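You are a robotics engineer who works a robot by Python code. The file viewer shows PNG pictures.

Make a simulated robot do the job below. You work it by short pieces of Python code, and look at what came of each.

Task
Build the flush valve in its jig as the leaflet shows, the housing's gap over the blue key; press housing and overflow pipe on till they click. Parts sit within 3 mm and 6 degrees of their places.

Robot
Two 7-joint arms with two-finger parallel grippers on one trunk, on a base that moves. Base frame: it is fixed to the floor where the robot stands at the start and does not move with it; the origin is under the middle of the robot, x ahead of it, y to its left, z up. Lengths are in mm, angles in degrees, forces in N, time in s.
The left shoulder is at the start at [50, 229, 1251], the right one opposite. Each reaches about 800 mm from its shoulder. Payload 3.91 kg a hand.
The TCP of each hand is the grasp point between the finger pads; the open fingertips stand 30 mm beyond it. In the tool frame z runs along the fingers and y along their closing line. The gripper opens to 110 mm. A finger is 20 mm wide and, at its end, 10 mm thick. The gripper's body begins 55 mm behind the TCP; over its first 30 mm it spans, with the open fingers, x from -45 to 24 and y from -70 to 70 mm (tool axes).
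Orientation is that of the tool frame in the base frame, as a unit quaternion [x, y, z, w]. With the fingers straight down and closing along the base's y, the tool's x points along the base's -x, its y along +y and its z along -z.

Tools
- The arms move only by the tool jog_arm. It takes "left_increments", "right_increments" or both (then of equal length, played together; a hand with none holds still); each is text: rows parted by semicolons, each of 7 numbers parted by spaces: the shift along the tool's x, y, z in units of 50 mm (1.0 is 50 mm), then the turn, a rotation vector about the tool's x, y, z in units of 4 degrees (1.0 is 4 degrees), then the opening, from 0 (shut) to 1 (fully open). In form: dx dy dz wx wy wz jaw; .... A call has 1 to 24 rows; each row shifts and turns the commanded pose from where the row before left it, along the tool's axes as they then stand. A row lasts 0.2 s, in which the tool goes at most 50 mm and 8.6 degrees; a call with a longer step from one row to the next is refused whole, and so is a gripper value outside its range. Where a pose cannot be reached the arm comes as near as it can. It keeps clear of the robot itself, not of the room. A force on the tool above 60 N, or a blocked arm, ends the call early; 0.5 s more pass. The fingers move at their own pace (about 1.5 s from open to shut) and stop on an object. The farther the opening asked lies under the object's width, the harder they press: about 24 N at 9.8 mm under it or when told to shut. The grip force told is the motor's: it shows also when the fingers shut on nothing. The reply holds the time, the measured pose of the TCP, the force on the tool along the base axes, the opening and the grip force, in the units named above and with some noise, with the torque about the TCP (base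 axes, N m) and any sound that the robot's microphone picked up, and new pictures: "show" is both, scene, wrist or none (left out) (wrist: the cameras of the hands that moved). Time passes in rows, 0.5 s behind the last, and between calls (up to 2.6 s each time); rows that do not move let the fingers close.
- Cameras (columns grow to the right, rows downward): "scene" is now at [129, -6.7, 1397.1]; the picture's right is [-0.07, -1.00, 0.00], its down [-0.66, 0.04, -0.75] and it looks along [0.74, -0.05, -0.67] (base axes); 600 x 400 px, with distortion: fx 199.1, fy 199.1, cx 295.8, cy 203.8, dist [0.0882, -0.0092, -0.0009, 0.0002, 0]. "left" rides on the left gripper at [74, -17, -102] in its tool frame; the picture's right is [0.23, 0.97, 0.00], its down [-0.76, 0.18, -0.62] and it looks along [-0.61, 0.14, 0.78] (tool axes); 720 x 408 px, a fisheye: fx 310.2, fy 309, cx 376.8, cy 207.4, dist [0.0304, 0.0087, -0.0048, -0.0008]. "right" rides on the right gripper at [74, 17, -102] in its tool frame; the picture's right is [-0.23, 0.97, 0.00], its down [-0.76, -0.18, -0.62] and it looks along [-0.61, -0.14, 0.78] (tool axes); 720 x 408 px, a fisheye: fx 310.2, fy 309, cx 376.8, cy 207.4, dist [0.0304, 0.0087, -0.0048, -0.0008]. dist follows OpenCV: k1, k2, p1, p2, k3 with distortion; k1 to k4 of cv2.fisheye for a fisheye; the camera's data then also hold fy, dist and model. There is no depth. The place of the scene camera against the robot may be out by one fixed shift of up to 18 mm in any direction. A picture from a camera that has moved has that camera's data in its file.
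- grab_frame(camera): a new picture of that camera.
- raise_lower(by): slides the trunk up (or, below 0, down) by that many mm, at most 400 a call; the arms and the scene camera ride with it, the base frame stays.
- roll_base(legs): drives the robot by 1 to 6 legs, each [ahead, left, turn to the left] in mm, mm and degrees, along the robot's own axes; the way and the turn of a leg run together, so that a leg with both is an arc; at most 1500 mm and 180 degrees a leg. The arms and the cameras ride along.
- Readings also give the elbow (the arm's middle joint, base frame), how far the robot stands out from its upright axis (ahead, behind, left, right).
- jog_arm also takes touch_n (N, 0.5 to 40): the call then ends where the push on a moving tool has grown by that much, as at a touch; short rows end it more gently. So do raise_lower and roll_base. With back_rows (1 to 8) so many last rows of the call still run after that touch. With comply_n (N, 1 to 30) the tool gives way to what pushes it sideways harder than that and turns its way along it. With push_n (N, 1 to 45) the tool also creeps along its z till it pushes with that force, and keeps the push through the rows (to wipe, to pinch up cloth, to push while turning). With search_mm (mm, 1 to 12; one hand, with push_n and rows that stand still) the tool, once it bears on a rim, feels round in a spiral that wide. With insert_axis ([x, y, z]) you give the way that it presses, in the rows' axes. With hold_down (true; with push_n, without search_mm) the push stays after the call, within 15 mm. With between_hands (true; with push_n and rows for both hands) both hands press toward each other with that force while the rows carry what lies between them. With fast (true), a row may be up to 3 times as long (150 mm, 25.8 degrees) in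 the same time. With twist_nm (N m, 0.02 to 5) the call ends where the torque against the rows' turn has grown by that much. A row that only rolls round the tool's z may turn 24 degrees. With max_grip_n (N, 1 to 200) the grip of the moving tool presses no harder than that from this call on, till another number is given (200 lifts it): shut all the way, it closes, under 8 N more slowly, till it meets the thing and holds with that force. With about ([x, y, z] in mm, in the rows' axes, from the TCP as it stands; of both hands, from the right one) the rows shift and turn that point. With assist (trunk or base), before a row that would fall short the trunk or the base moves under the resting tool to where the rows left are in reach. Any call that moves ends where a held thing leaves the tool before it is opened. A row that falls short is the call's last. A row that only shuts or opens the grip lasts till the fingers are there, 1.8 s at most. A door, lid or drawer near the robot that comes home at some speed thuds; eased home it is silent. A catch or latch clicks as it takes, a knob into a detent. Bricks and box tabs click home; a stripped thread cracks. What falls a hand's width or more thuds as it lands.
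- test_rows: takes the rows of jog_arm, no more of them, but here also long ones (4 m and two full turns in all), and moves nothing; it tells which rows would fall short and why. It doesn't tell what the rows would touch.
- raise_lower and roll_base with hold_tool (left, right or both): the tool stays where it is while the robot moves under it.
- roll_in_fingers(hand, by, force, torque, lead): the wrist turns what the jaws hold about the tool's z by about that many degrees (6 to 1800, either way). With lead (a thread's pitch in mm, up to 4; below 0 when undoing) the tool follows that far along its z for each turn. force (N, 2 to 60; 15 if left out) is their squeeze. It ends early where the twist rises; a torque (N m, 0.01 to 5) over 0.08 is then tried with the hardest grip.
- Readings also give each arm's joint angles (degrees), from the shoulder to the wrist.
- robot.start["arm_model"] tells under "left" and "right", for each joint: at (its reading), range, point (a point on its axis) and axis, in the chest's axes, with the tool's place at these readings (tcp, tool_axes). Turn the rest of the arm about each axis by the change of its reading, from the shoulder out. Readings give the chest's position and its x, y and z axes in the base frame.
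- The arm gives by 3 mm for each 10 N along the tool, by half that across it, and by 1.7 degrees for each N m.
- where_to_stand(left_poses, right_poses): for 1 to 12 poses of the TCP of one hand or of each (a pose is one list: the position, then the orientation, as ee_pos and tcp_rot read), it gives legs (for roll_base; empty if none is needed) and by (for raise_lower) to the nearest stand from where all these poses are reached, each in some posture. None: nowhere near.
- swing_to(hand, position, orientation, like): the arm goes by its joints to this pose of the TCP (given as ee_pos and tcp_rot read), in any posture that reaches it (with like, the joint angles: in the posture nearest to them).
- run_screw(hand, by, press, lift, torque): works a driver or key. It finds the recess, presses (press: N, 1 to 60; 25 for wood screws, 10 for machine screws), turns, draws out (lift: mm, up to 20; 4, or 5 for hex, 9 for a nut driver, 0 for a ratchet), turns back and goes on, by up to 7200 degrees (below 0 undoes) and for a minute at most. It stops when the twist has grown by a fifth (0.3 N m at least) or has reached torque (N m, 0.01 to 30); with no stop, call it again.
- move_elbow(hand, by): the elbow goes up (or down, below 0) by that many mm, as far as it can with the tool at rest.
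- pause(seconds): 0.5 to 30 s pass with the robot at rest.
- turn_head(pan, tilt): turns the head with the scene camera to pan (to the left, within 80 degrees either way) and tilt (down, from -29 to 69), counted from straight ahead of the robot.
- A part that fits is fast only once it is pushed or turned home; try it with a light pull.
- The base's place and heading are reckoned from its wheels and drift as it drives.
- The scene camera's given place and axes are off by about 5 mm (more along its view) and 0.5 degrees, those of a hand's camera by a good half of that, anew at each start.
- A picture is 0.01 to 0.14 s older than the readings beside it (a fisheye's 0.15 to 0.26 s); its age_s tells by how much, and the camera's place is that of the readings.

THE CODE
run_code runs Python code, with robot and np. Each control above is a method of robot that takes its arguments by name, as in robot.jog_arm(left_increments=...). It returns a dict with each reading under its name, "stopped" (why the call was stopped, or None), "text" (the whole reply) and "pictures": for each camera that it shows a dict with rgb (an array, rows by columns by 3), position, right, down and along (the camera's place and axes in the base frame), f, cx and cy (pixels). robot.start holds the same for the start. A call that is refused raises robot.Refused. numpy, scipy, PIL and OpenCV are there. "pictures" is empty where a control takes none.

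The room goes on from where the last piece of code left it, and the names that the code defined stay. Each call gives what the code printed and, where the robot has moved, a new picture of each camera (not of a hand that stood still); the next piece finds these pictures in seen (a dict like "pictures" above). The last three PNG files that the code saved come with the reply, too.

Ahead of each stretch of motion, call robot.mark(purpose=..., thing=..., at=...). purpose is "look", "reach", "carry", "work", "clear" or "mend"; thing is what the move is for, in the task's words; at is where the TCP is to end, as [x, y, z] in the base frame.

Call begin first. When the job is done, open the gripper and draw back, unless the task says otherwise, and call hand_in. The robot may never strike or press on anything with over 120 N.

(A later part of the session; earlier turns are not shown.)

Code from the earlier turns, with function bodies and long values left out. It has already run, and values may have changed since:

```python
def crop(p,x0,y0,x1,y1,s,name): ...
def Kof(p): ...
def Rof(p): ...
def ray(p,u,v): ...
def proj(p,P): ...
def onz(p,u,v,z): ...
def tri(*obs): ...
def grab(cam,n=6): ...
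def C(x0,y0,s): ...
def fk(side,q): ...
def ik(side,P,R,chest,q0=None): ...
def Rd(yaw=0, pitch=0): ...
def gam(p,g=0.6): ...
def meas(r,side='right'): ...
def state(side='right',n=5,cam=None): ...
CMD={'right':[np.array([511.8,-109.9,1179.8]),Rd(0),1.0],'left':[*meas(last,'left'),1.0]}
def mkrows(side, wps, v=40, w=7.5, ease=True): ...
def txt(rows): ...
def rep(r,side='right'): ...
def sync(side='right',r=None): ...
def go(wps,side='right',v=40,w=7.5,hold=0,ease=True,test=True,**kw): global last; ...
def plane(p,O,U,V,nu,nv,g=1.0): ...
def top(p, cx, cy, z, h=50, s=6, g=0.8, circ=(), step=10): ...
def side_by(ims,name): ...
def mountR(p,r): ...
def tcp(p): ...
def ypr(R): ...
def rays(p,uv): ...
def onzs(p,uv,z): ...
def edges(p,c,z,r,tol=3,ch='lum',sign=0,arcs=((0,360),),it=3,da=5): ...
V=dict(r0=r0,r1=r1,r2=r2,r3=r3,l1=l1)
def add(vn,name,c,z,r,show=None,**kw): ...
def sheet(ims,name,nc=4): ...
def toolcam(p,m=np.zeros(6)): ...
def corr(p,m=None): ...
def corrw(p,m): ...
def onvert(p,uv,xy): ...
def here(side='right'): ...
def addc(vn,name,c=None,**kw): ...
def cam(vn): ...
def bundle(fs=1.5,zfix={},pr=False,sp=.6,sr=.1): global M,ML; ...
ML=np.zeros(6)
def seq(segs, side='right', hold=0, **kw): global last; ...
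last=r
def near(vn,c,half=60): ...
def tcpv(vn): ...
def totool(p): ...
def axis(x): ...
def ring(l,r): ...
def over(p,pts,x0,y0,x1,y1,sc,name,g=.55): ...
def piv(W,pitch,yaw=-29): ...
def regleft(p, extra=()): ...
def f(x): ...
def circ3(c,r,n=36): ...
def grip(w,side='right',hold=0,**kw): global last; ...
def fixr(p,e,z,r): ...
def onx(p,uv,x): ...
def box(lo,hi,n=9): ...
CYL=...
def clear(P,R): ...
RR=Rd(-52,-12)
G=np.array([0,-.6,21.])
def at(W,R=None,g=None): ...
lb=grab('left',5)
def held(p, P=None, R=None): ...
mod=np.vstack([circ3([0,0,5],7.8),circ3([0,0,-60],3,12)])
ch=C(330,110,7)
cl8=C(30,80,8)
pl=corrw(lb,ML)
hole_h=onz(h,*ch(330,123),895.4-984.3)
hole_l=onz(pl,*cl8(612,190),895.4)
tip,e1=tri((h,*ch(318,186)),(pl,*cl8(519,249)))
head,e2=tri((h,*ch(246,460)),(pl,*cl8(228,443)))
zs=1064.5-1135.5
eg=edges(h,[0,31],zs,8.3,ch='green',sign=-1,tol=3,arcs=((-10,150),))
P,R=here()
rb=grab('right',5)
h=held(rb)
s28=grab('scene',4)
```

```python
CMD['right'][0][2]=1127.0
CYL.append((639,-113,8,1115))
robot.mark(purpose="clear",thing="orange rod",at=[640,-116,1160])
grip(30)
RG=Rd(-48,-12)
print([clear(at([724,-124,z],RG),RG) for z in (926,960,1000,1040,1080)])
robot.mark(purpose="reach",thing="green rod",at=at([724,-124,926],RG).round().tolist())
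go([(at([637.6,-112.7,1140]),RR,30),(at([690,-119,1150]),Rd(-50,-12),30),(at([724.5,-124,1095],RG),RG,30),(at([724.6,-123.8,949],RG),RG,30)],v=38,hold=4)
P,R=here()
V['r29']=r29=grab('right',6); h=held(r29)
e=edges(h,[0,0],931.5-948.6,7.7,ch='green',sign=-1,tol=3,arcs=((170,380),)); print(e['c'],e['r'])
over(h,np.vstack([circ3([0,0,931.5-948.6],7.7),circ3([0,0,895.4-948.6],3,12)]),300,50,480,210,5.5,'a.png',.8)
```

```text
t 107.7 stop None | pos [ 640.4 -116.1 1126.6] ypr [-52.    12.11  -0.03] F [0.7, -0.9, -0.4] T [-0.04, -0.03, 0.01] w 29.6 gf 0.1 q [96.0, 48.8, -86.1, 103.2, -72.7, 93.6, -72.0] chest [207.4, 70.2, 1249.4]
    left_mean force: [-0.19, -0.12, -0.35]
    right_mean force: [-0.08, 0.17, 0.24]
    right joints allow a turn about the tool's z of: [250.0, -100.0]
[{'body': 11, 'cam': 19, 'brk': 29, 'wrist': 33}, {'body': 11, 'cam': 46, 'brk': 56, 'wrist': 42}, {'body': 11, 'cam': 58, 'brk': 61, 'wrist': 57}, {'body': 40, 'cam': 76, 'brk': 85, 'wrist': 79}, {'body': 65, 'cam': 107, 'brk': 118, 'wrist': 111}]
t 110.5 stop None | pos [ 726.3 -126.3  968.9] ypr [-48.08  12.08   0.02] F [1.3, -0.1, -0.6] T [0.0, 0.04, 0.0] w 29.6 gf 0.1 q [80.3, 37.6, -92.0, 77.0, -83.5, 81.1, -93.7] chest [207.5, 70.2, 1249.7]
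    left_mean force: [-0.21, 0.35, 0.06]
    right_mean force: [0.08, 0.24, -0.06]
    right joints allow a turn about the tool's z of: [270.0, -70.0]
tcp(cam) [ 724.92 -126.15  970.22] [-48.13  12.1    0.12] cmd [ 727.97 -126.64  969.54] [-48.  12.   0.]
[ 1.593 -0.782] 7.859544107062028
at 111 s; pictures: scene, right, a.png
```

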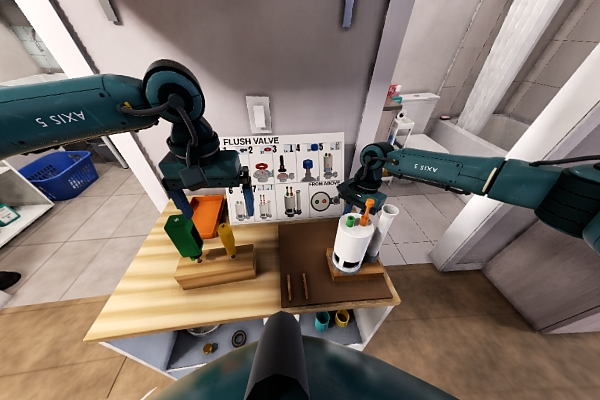

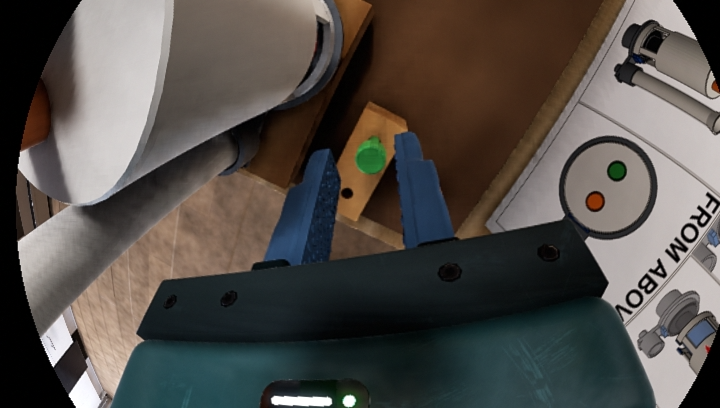

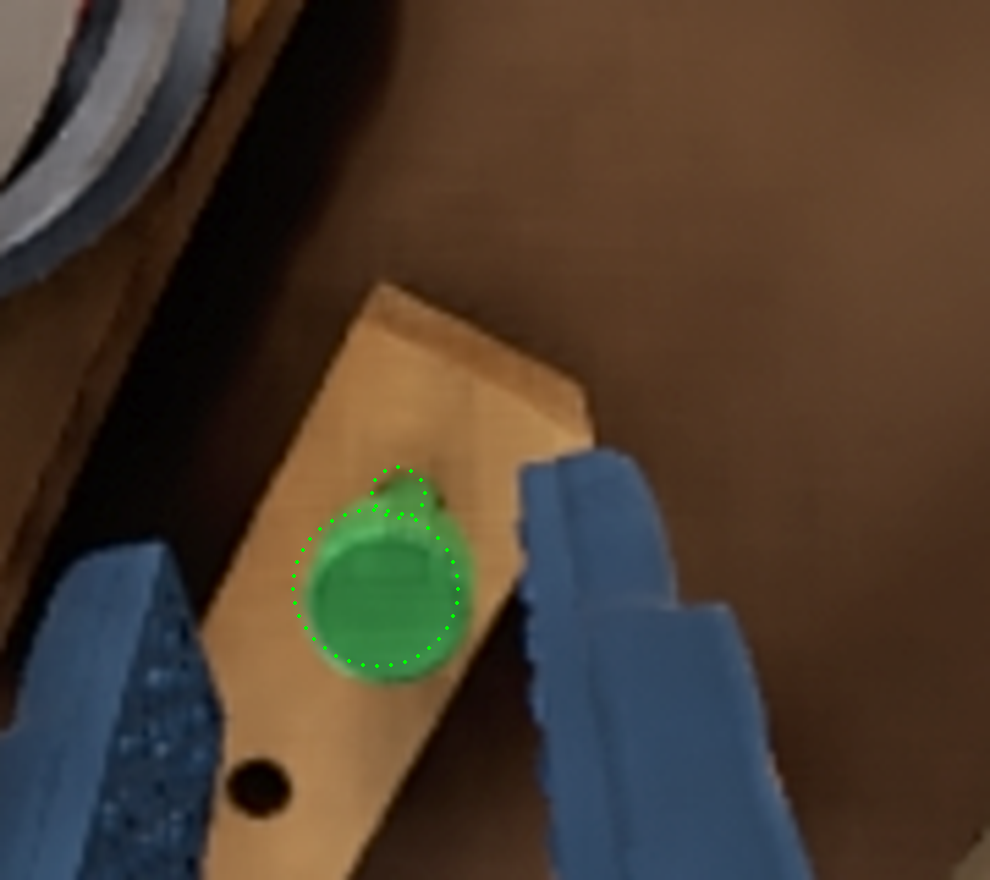

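```python
go([(at([725.8,-124.3,926],RG),RG,27)],v=10,hold=2)
grip(0,hold=3)
robot.mark(purpose="carry",thing="green rod",at=at([638,-82,1107],RG).round().tolist())
go([(at([725.8,-124.3,986],RG),RG,None)],v=14,hold=4)
here()
rb=grab('right',5); lb=grab('left',5)
over(held(rb),mod,330,110,410,200,7,'a.png',.8)
crop(gam(lb,.8),30,80,150,190,8,'b.png')
```

```text
t 111.8 stop None | pos [ 728.1 -127.3  945.1] ypr [-48.08  12.08   0.02] F [0.3, 0.9, 0.2] T [0.02, 0.0, -0.01] w 26.7 gf 0.0 q [78.1, 36.4, -92.5, 74.5, -84.4, 79.0, -95.2] chest [207.4, 70.2, 1249.8]
    left_mean force: [0.03, 0.4, -0.03]
    right_mean force: [-0.19, 0.05, 0.06]
    right joints allow a turn about the tool's z of: [270.0, -70.0]
t 113.2 stop None | pos [ 728.1 -127.2  945.1] ypr [-48.08  12.08   0.02] F [-0.4, 0.3, 0.6] T [0.02, -0.01, -0.01] w 15.0 gf 23.9 q [78.1, 36.4, -92.5, 74.5, -84.4, 79.0, -95.2] chest [207.4, 70.2, 1249.8]
    left_mean force: [0.13, -0.12, -0.09]
    right_mean force: [-0.2, -0.14, 0.03]
    right joints allow a turn about the tool's z of: [270.0, -70.0]
t 115.3 stop None | pos [ 729.8 -128.  1006.2] ypr [-48.08  12.08   0.02] F [-0.1, 0.4, 0.6] T [-0.02, 0.03, 0.01] w 15.0 gf 24.0 q [83.4, 38.1, -90.1, 77.9, -82.0, 85.2, -92.9] chest [207.4, 70.2, 1249.8]
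    left_mean force: [-0.12, 0.02, 0.29]
    right_mean force: [-0.03, -0.04, -0.11]
    right joints allow a turn about the tool's z of: [270.0, -80.0]
tcp(cam) [ 728.57 -126.37 1007.07] [-48.12  12.15   0.12] cmd [ 729.17 -127.14 1006.54] [-48.  12.   0.]
at 115 s; pictures: scene, right, a.png, b.png
```

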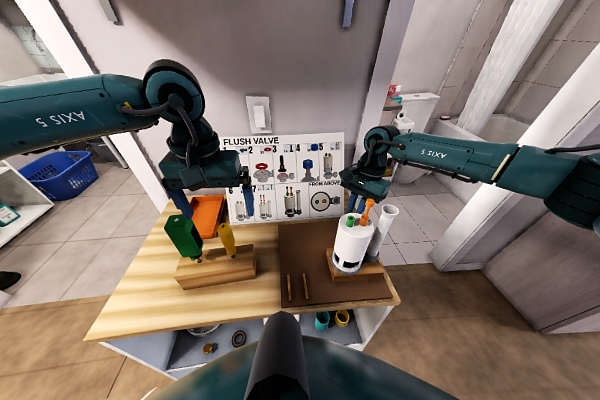

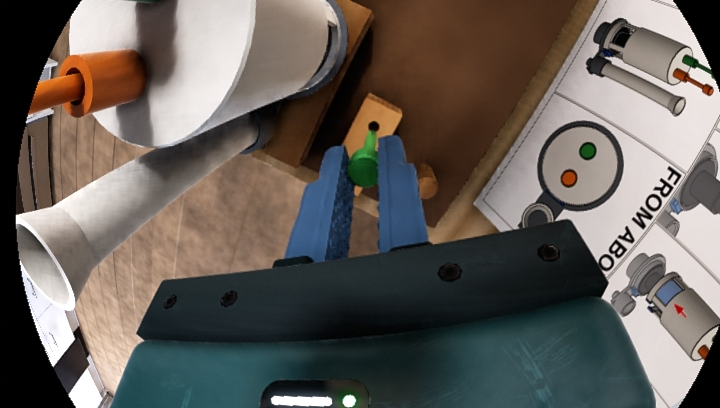

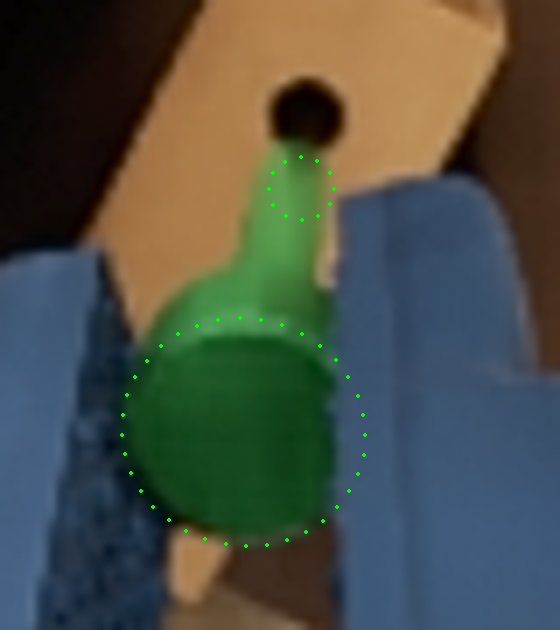

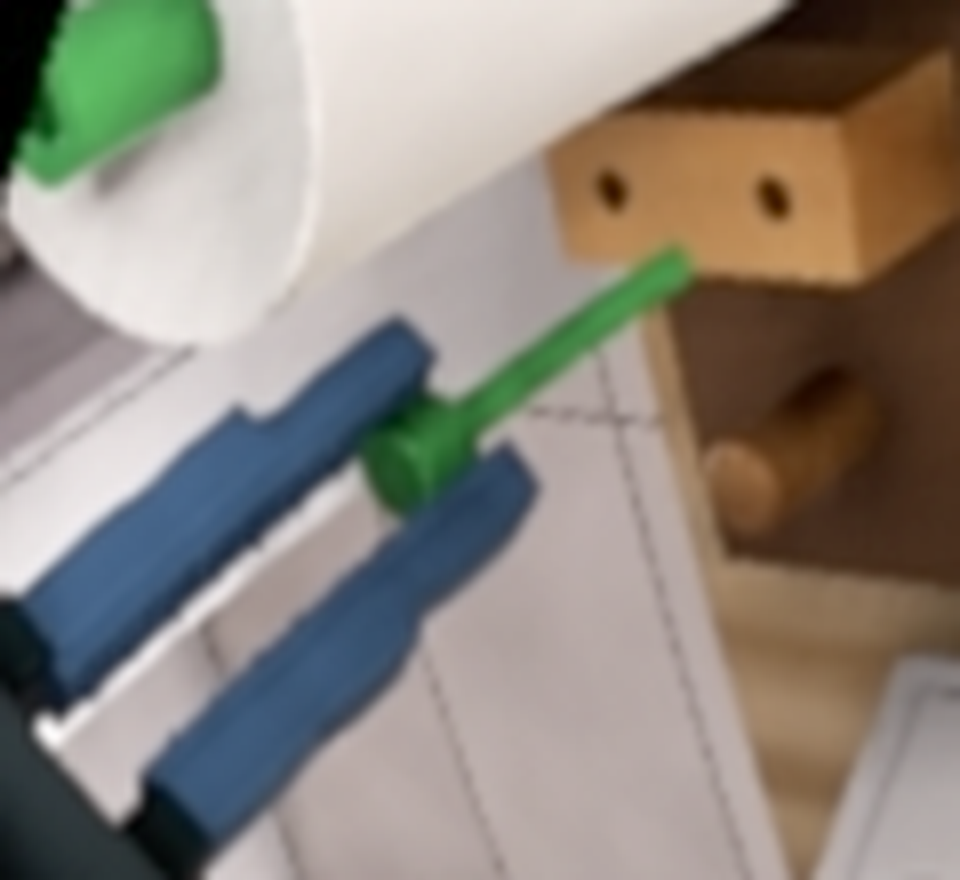

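```python
h=held(rb); pl=corrw(lb,ML)
hole_h=onz(h,*ch(307,113),895.4-985.8); hole_l=onz(pl,*cl8(773,198),895.4)
pl['position']=pl['position']-hole_l+hole_h
tip,e1=tri((h,*ch(298,174)),(pl,*cl8(682,264))); head,e2=tri((h,*ch(240,430)),(pl,*cl8(393,472))); print(hole_h,tip,e1,head,e2)
RP=Rd(-66,-12); Rz=RP@RG.T; tip=Rz@tip; head=Rz@head
T0=np.array([637.6,-81.0])-tip[:2]; print(T0)
go([(at([724.5,-122,1090],RG),RG,None),(at([700,-104,1150],Rd(-56,-12)),Rd(-56,-12),None),(at([651,-84,1153],RP),RP,None),(at([*T0,1136],RP),RP,None)],v=32,hold=4)
here()
rb=grab('right',6); h=held(rb)
zs=1064.5-1136.3
eh=edges(h,[1,-16],zs-22.5,39,sign=-1,tol=3,arcs=((0,190),)); print('lid',eh['c'],eh['r'],'socket from lid',eh['c']+[-.45,15.85],'tip',tip)
over(h,np.vstack([circ3([tip[0],tip[1],zs],8.3),circ3([tip[0],tip[1],zs],5.2,18),circ3(tip,3,12)]),325,85,425,205,9,'a.png',.9)
```

```text
[ -1.363   0.04  -90.4  ] [ -0.6  -0.  -64.9] [0.1 0.1] [-0.7  0.6  6.6] [0.3 0.3]
[638.171 -81.185]
t 118.0 stop None | pos [ 638.3  -85.4 1157.4] ypr [-65.93  11.88  -0.46] F [1.2, 0.6, 0.6] T [-0.01, -0.06, -0.03] w 15.0 gf 23.7 q [98.8, 45.1, -84.3, 103.4, -71.2, 93.3, -53.5] chest [208.1, 70.0, 1250.4]
    left_mean force: [-0.17, -0.06, 0.21]
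    right_mean force: [0.14, -0.07, -0.28]
    right joints allow a turn about the tool's z of: [250.0, -120.0]
tcp(cam) [ 638.86  -84.3  1158.14] [-66.01  11.99  -0.27] cmd [ 640.49  -84.93 1156.54] [-66.  12.   0.]
lid [  1.611 -13.015] 38.69056364354095 socket from lid [1.161 2.835] tip [ -0.571   0.185 -64.9  ]
at 118 s; pictures: scene, right, a.png
```

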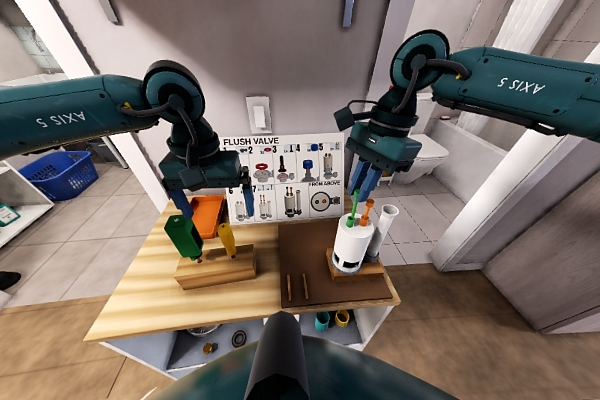

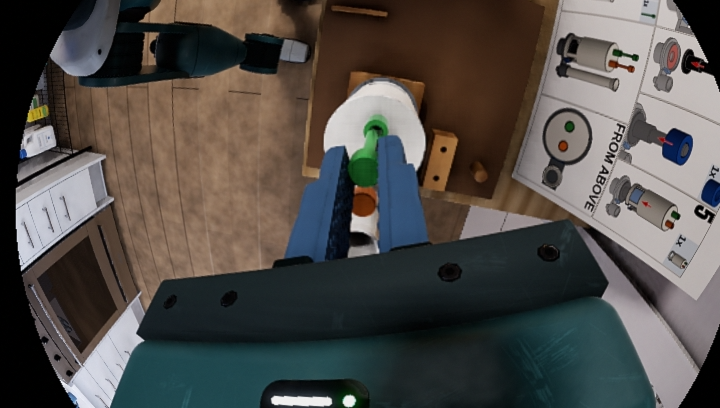

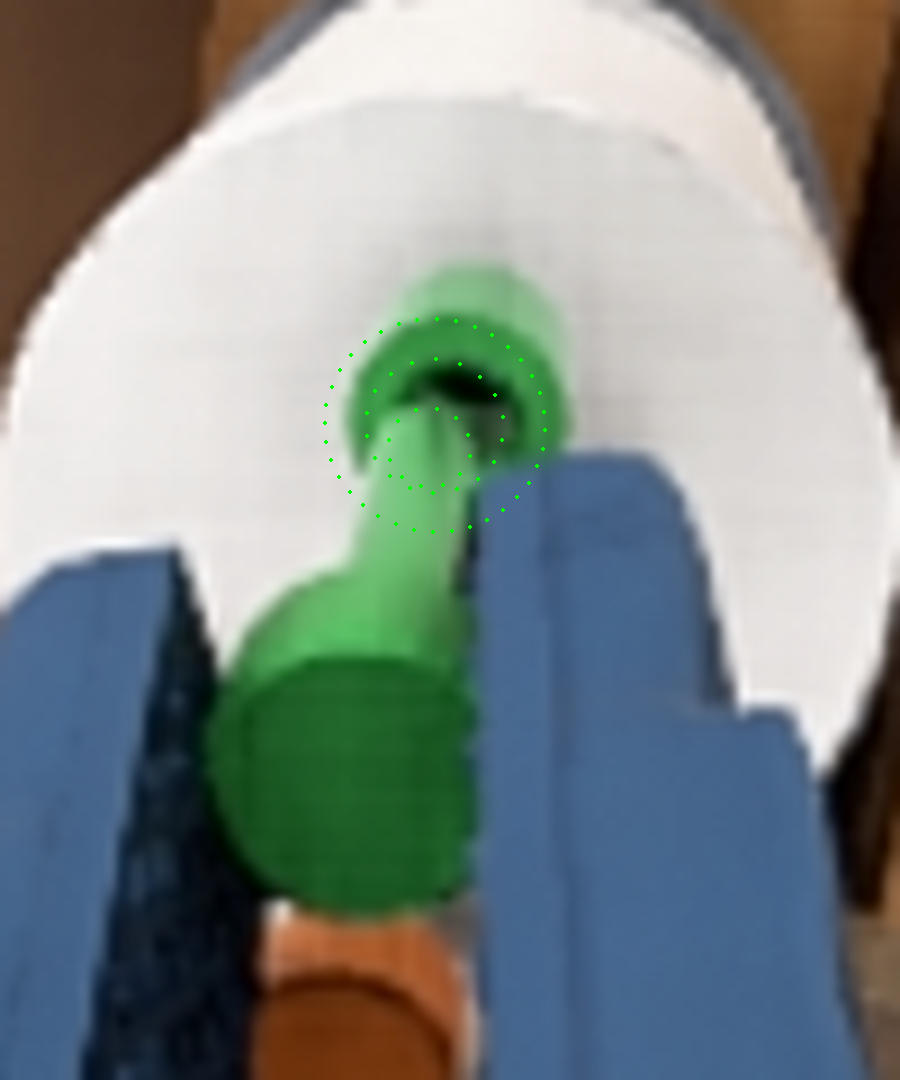

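```python
c9=C(325,85,9); d=onz(h,*c9(459,421),zs-.6)[:2]-tip[:2]; print(d)
T1=T0+d
seq([(at([*T1,1131.5],RP),None,None,2.5)],hold=4)
here()
rb=grab('right',6); h=held(rb); zs=1064.5-1132
over(h,np.vstack([circ3([tip[0],tip[1],zs],8.3),circ3([tip[0],tip[1],zs],5.2,18),circ3(tip,3,12)]),325,85,425,205,9,'a.png',.9)
```

```text
[1.708 0.65 ]
t 119.3 stop None | pos [ 640.3  -83.4 1153.2] ypr [-65.93  11.88  -0.46] F [0.2, -0.1, -0.2] T [0.01, -0.01, 0.03] w 15.0 gf 24.1 q [98.3, 44.9, -84.5, 103.1, -71.7, 92.9, -53.7] chest [208.1, 70.1, 1250.4]
    left_mean force: [0.1, 0.21, -0.06]
    right_mean force: [-0.2, 0.16, -0.37]
    right joints allow a turn about the tool's z of: [230.0, -120.0]
tcp(cam) [ 640.85  -84.   1153.9 ] [-65.83  12.02  -0.24] cmd [ 642.2   -84.28 1152.04] [-66.  12.   0.]
at 119 s; pictures: scene, right, a.png
```

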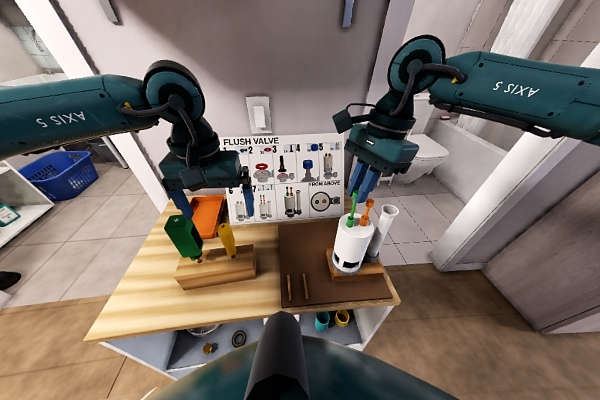

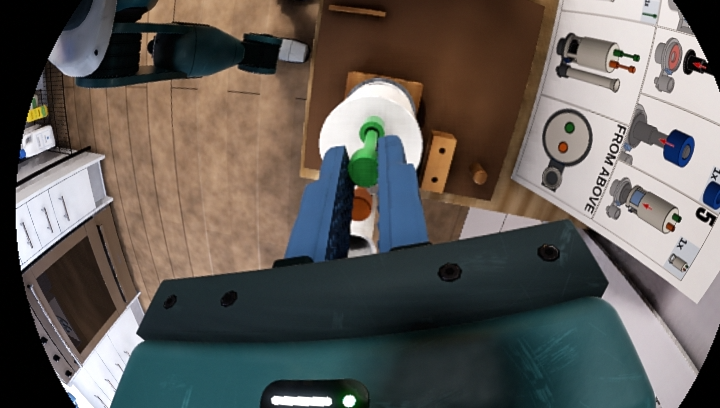

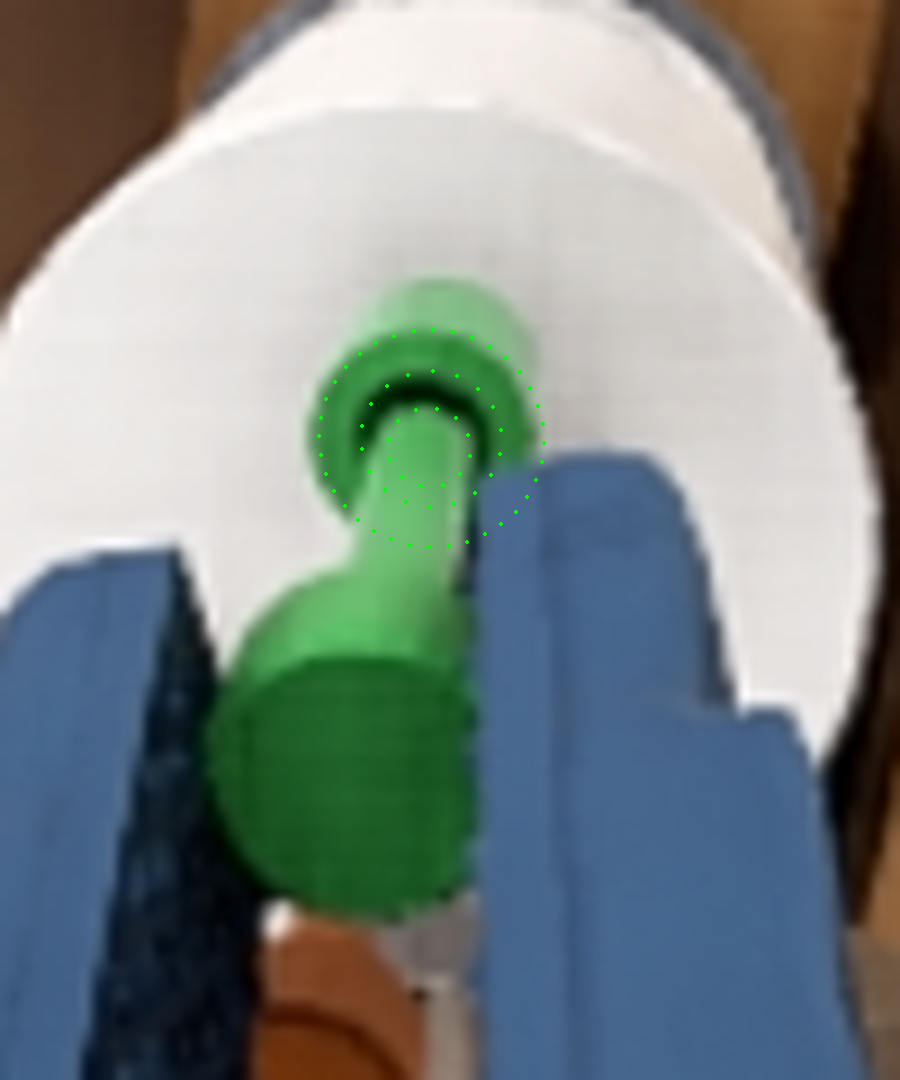

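```python
T2=T1+[-.3,-.1]
seq([(at([*T2,1122],RP),None,None,2.5),(at([*T2,1112],RP),None,None,3.4),(at([*T2,1100],RP),None,None,1.1)],touch_n=3)
P,R=here(); print('tip z',(P+R@G)[2]+tip[2],(meas(last)[0]+R@G)[2]+tip[2])
rb=grab('right',5); h=held(rb)
over(h,np.vstack([circ3(head,7.6)]),315,85,435,265,6,'a.png',.9)
```

```text
t 122.7 stop stopped in row 14 (right hand): the force on the tool changed by as much as was asked; the commanded pose now lies on the row's line, as far along as the tool got | pos [ 640.9  -84.9 1128.2] ypr [-65.93  11.88  -0.46] F [0.1, 0.3, 0.4] T [0.02, 0.02, 0.02] w 15.0 gf 24.1 q [95.7, 45.5, -85.6, 104.4, -74.2, 90.5, -54.0] chest [208.1, 70.1, 1250.4]
    right joints allow a turn about the tool's z of: [230.0, -120.0]
    stopped in row 14 (right hand): the force on the tool changed by as much as was asked; the commanded pose now lies on the row's line, as far along as the tool got
tcp(cam) [ 640.51  -83.98 1129.77] [-65.96  11.95  -0.28] cmd [ 641.9   -84.38 1120.54] [-66.  12.   0.]
tip z 1044.3309461364015 1042.7582021097066
at 123 s; pictures: scene, right, a.png
```

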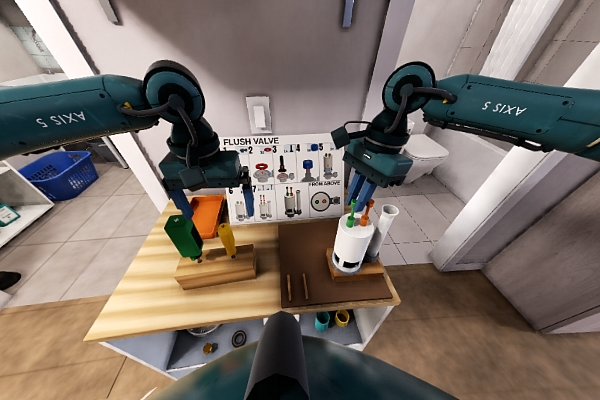

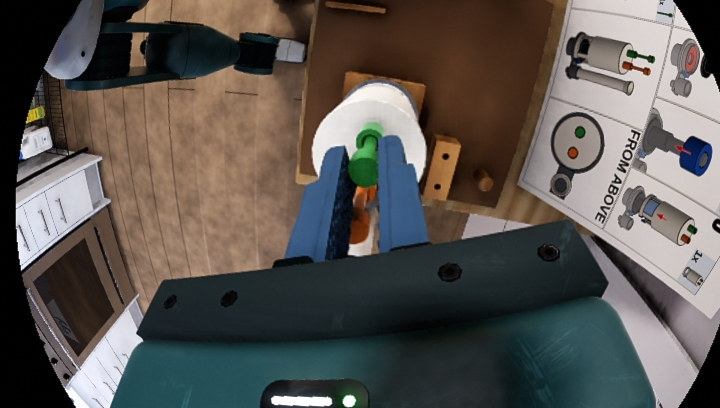

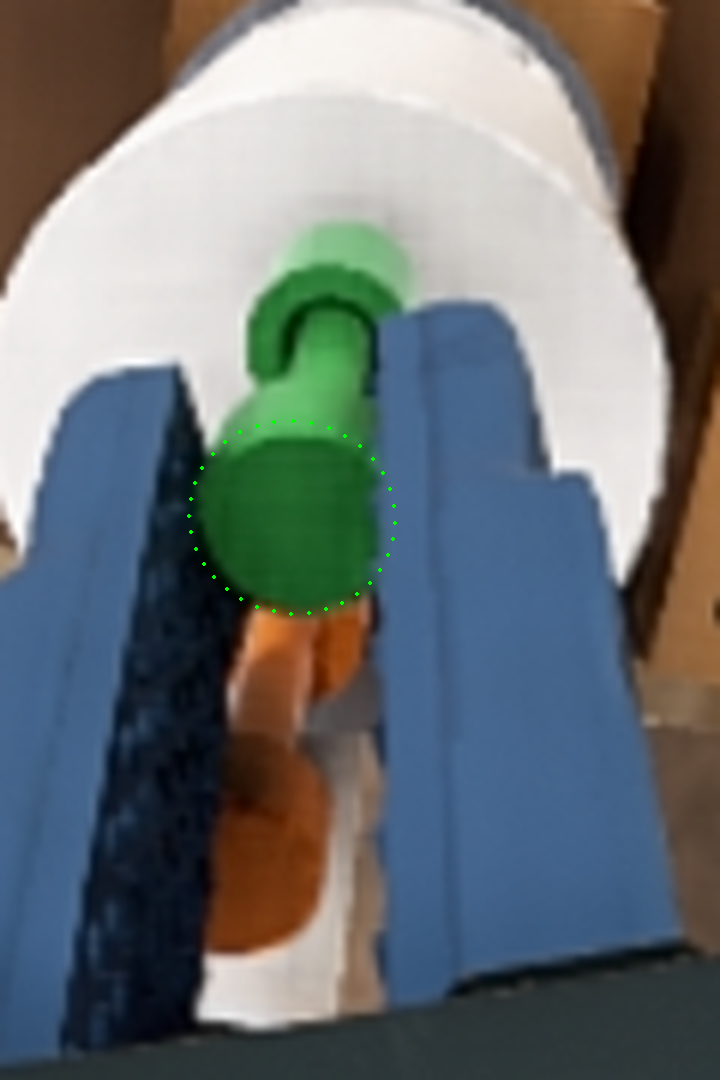

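```python
CMD['right'][0][2]=1128.3
robot.mark(purpose="clear",thing="green rod",at=[545,-185,1185])
grip(32)
go([([641,-84,1172],RP,50),([618,-108,1195],Rd(-48,-6),80),([545,-185,1185],Rd(10,8),110)],v=38,hold=4)
V['r30']=r30=grab('right',6); l30=grab('left',5); s30=grab('scene',4)
crop(gam(r30,.7),300,60,560,270,5,'a.png')
crop(gam(l30,.6),10,0,190,150,6,'b.png')
crop(gam(s30,.8),300,180,410,290,9,'c.png')
```

```text
t 123.2 stop None | pos [ 640.8  -84.8 1128.2] ypr [-65.93  11.88  -0.46] F [-0.9, -0.3, 0.3] T [0.05, -0.01, 0.03] w 31.6 gf 0.2 q [95.7, 45.5, -85.6, 104.4, -74.2, 90.5, -54.0] chest [208.1, 70.1, 1250.4]
    left_mean force: [0.05, 0.08, -0.29]
    right_mean force: [-0.3, 0.02, 0.46]
    right joints allow a turn about the tool's z of: [230.0, -120.0]
t 126.8 stop None | pos [ 543.7 -185.3 1185.3] ypr [ 9.88 -8.18  0.1 ] F [-0.2, -0.4, 0.4] T [-0.01, 0.03, 0.02] w 108.6 gf 0.2 q [99.5, 69.3, -72.5, 131.5, -76.1, 102.4, -125.7] chest [209.1, 70.8, 1251.1]
    left_mean force: [-0.05, 0.24, 0.1]
    right_mean force: [-0.34, -0.3, -0.04]
    right joints allow a turn about the tool's z of: [300.0, -40.0]
at 127 s; pictures: scene, right, a.png, b.png, c.png
```

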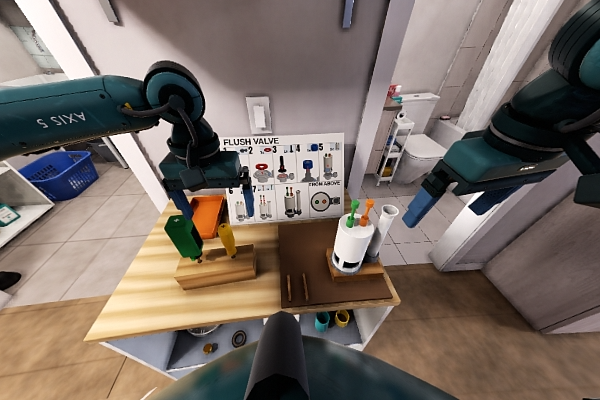

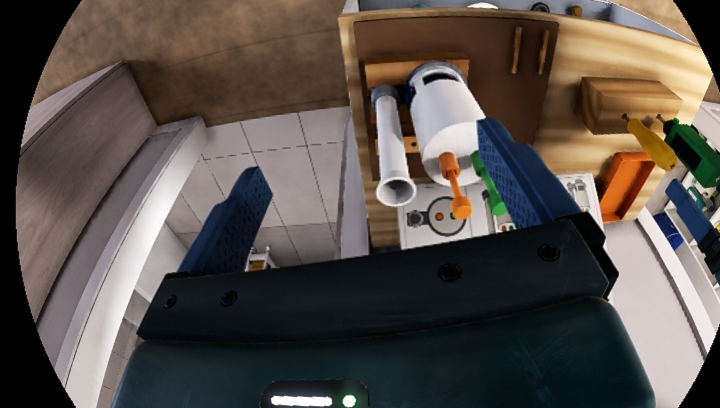

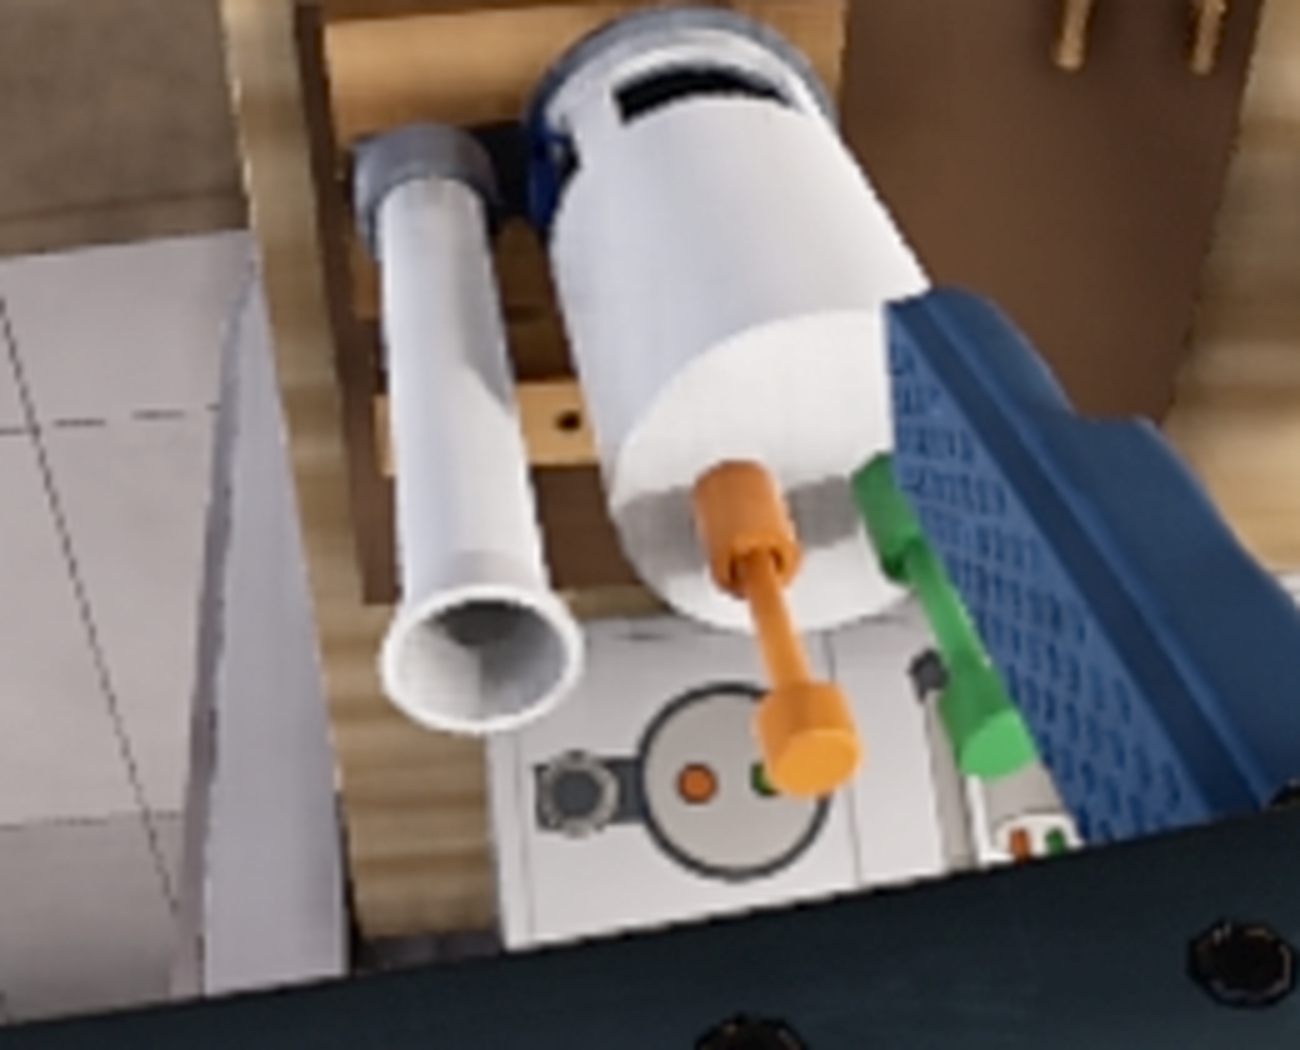

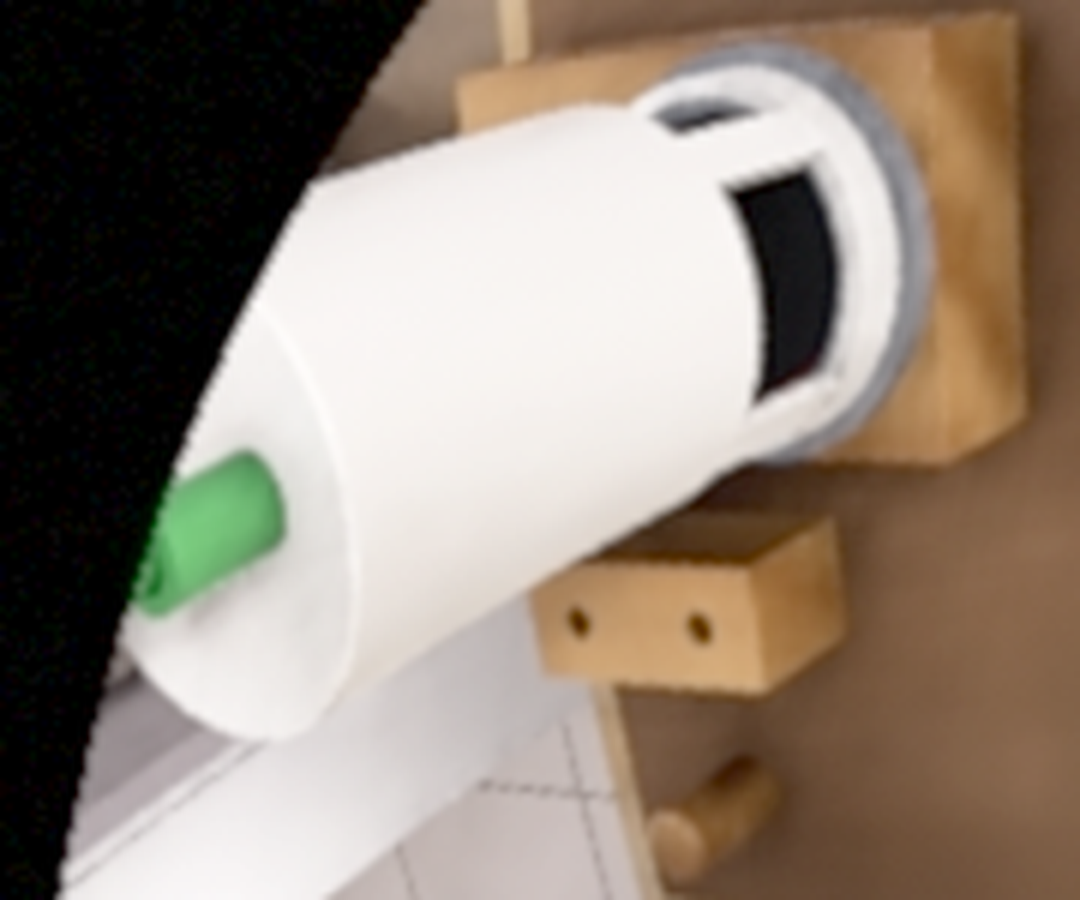

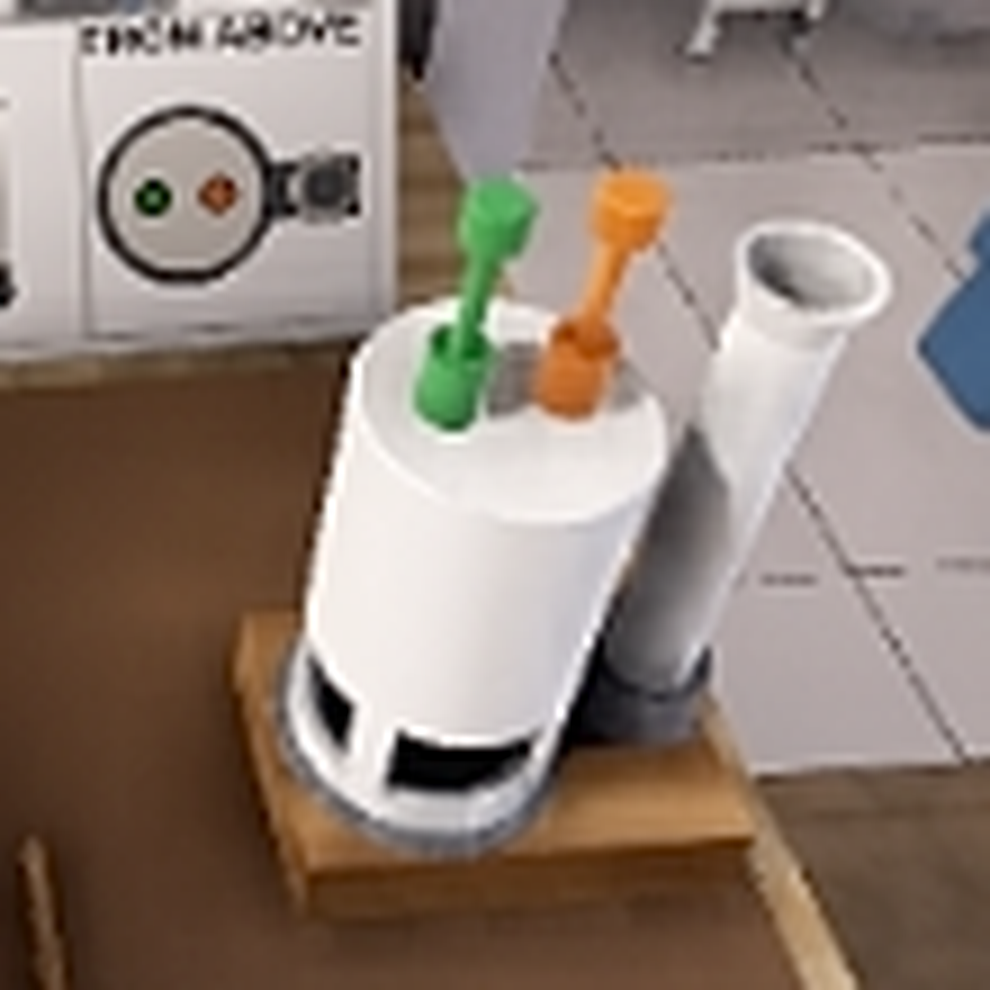

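```python
p=corr(r30); c30=C(300,60,5)
ef=edges(p,[639,-97.6],894,44,ch='cool',sign=-1,arcs=((130,240),)); print('flange',fixr(p,ef,894,44))
es=edges(p,[639,-97.6],897.7,39.4,sign=-1,tol=2,arcs=((140,235),)); print('skirt',fixr(p,es,897.7,39.4))
print('pipe top',onz(p,*c30(483,658),1080),'orange head',onz(p,*c30(812,762),1113.5),'orange socket',onz(p,*c30(755,565),1064.5),'green head',onz(p,*c30(997,743),1113.5),'green socket',onz(p,*c30(917,555),1064.5))
```

```text
flange [636.869 -97.446]
skirt [637.248 -97.019]
pipe top [ 641.694 -164.757 1080.   ] orange head [ 636.678 -114.17  1113.5  ] orange socket [ 636.805 -113.603 1064.5  ] green head [ 634.956  -82.58  1113.5  ] green socket [ 636.036  -82.441 1064.5  ]
at 127 s; pictures: none, as the robot has not moved
```

Request:
hand_in()

```text
Handed in.
```

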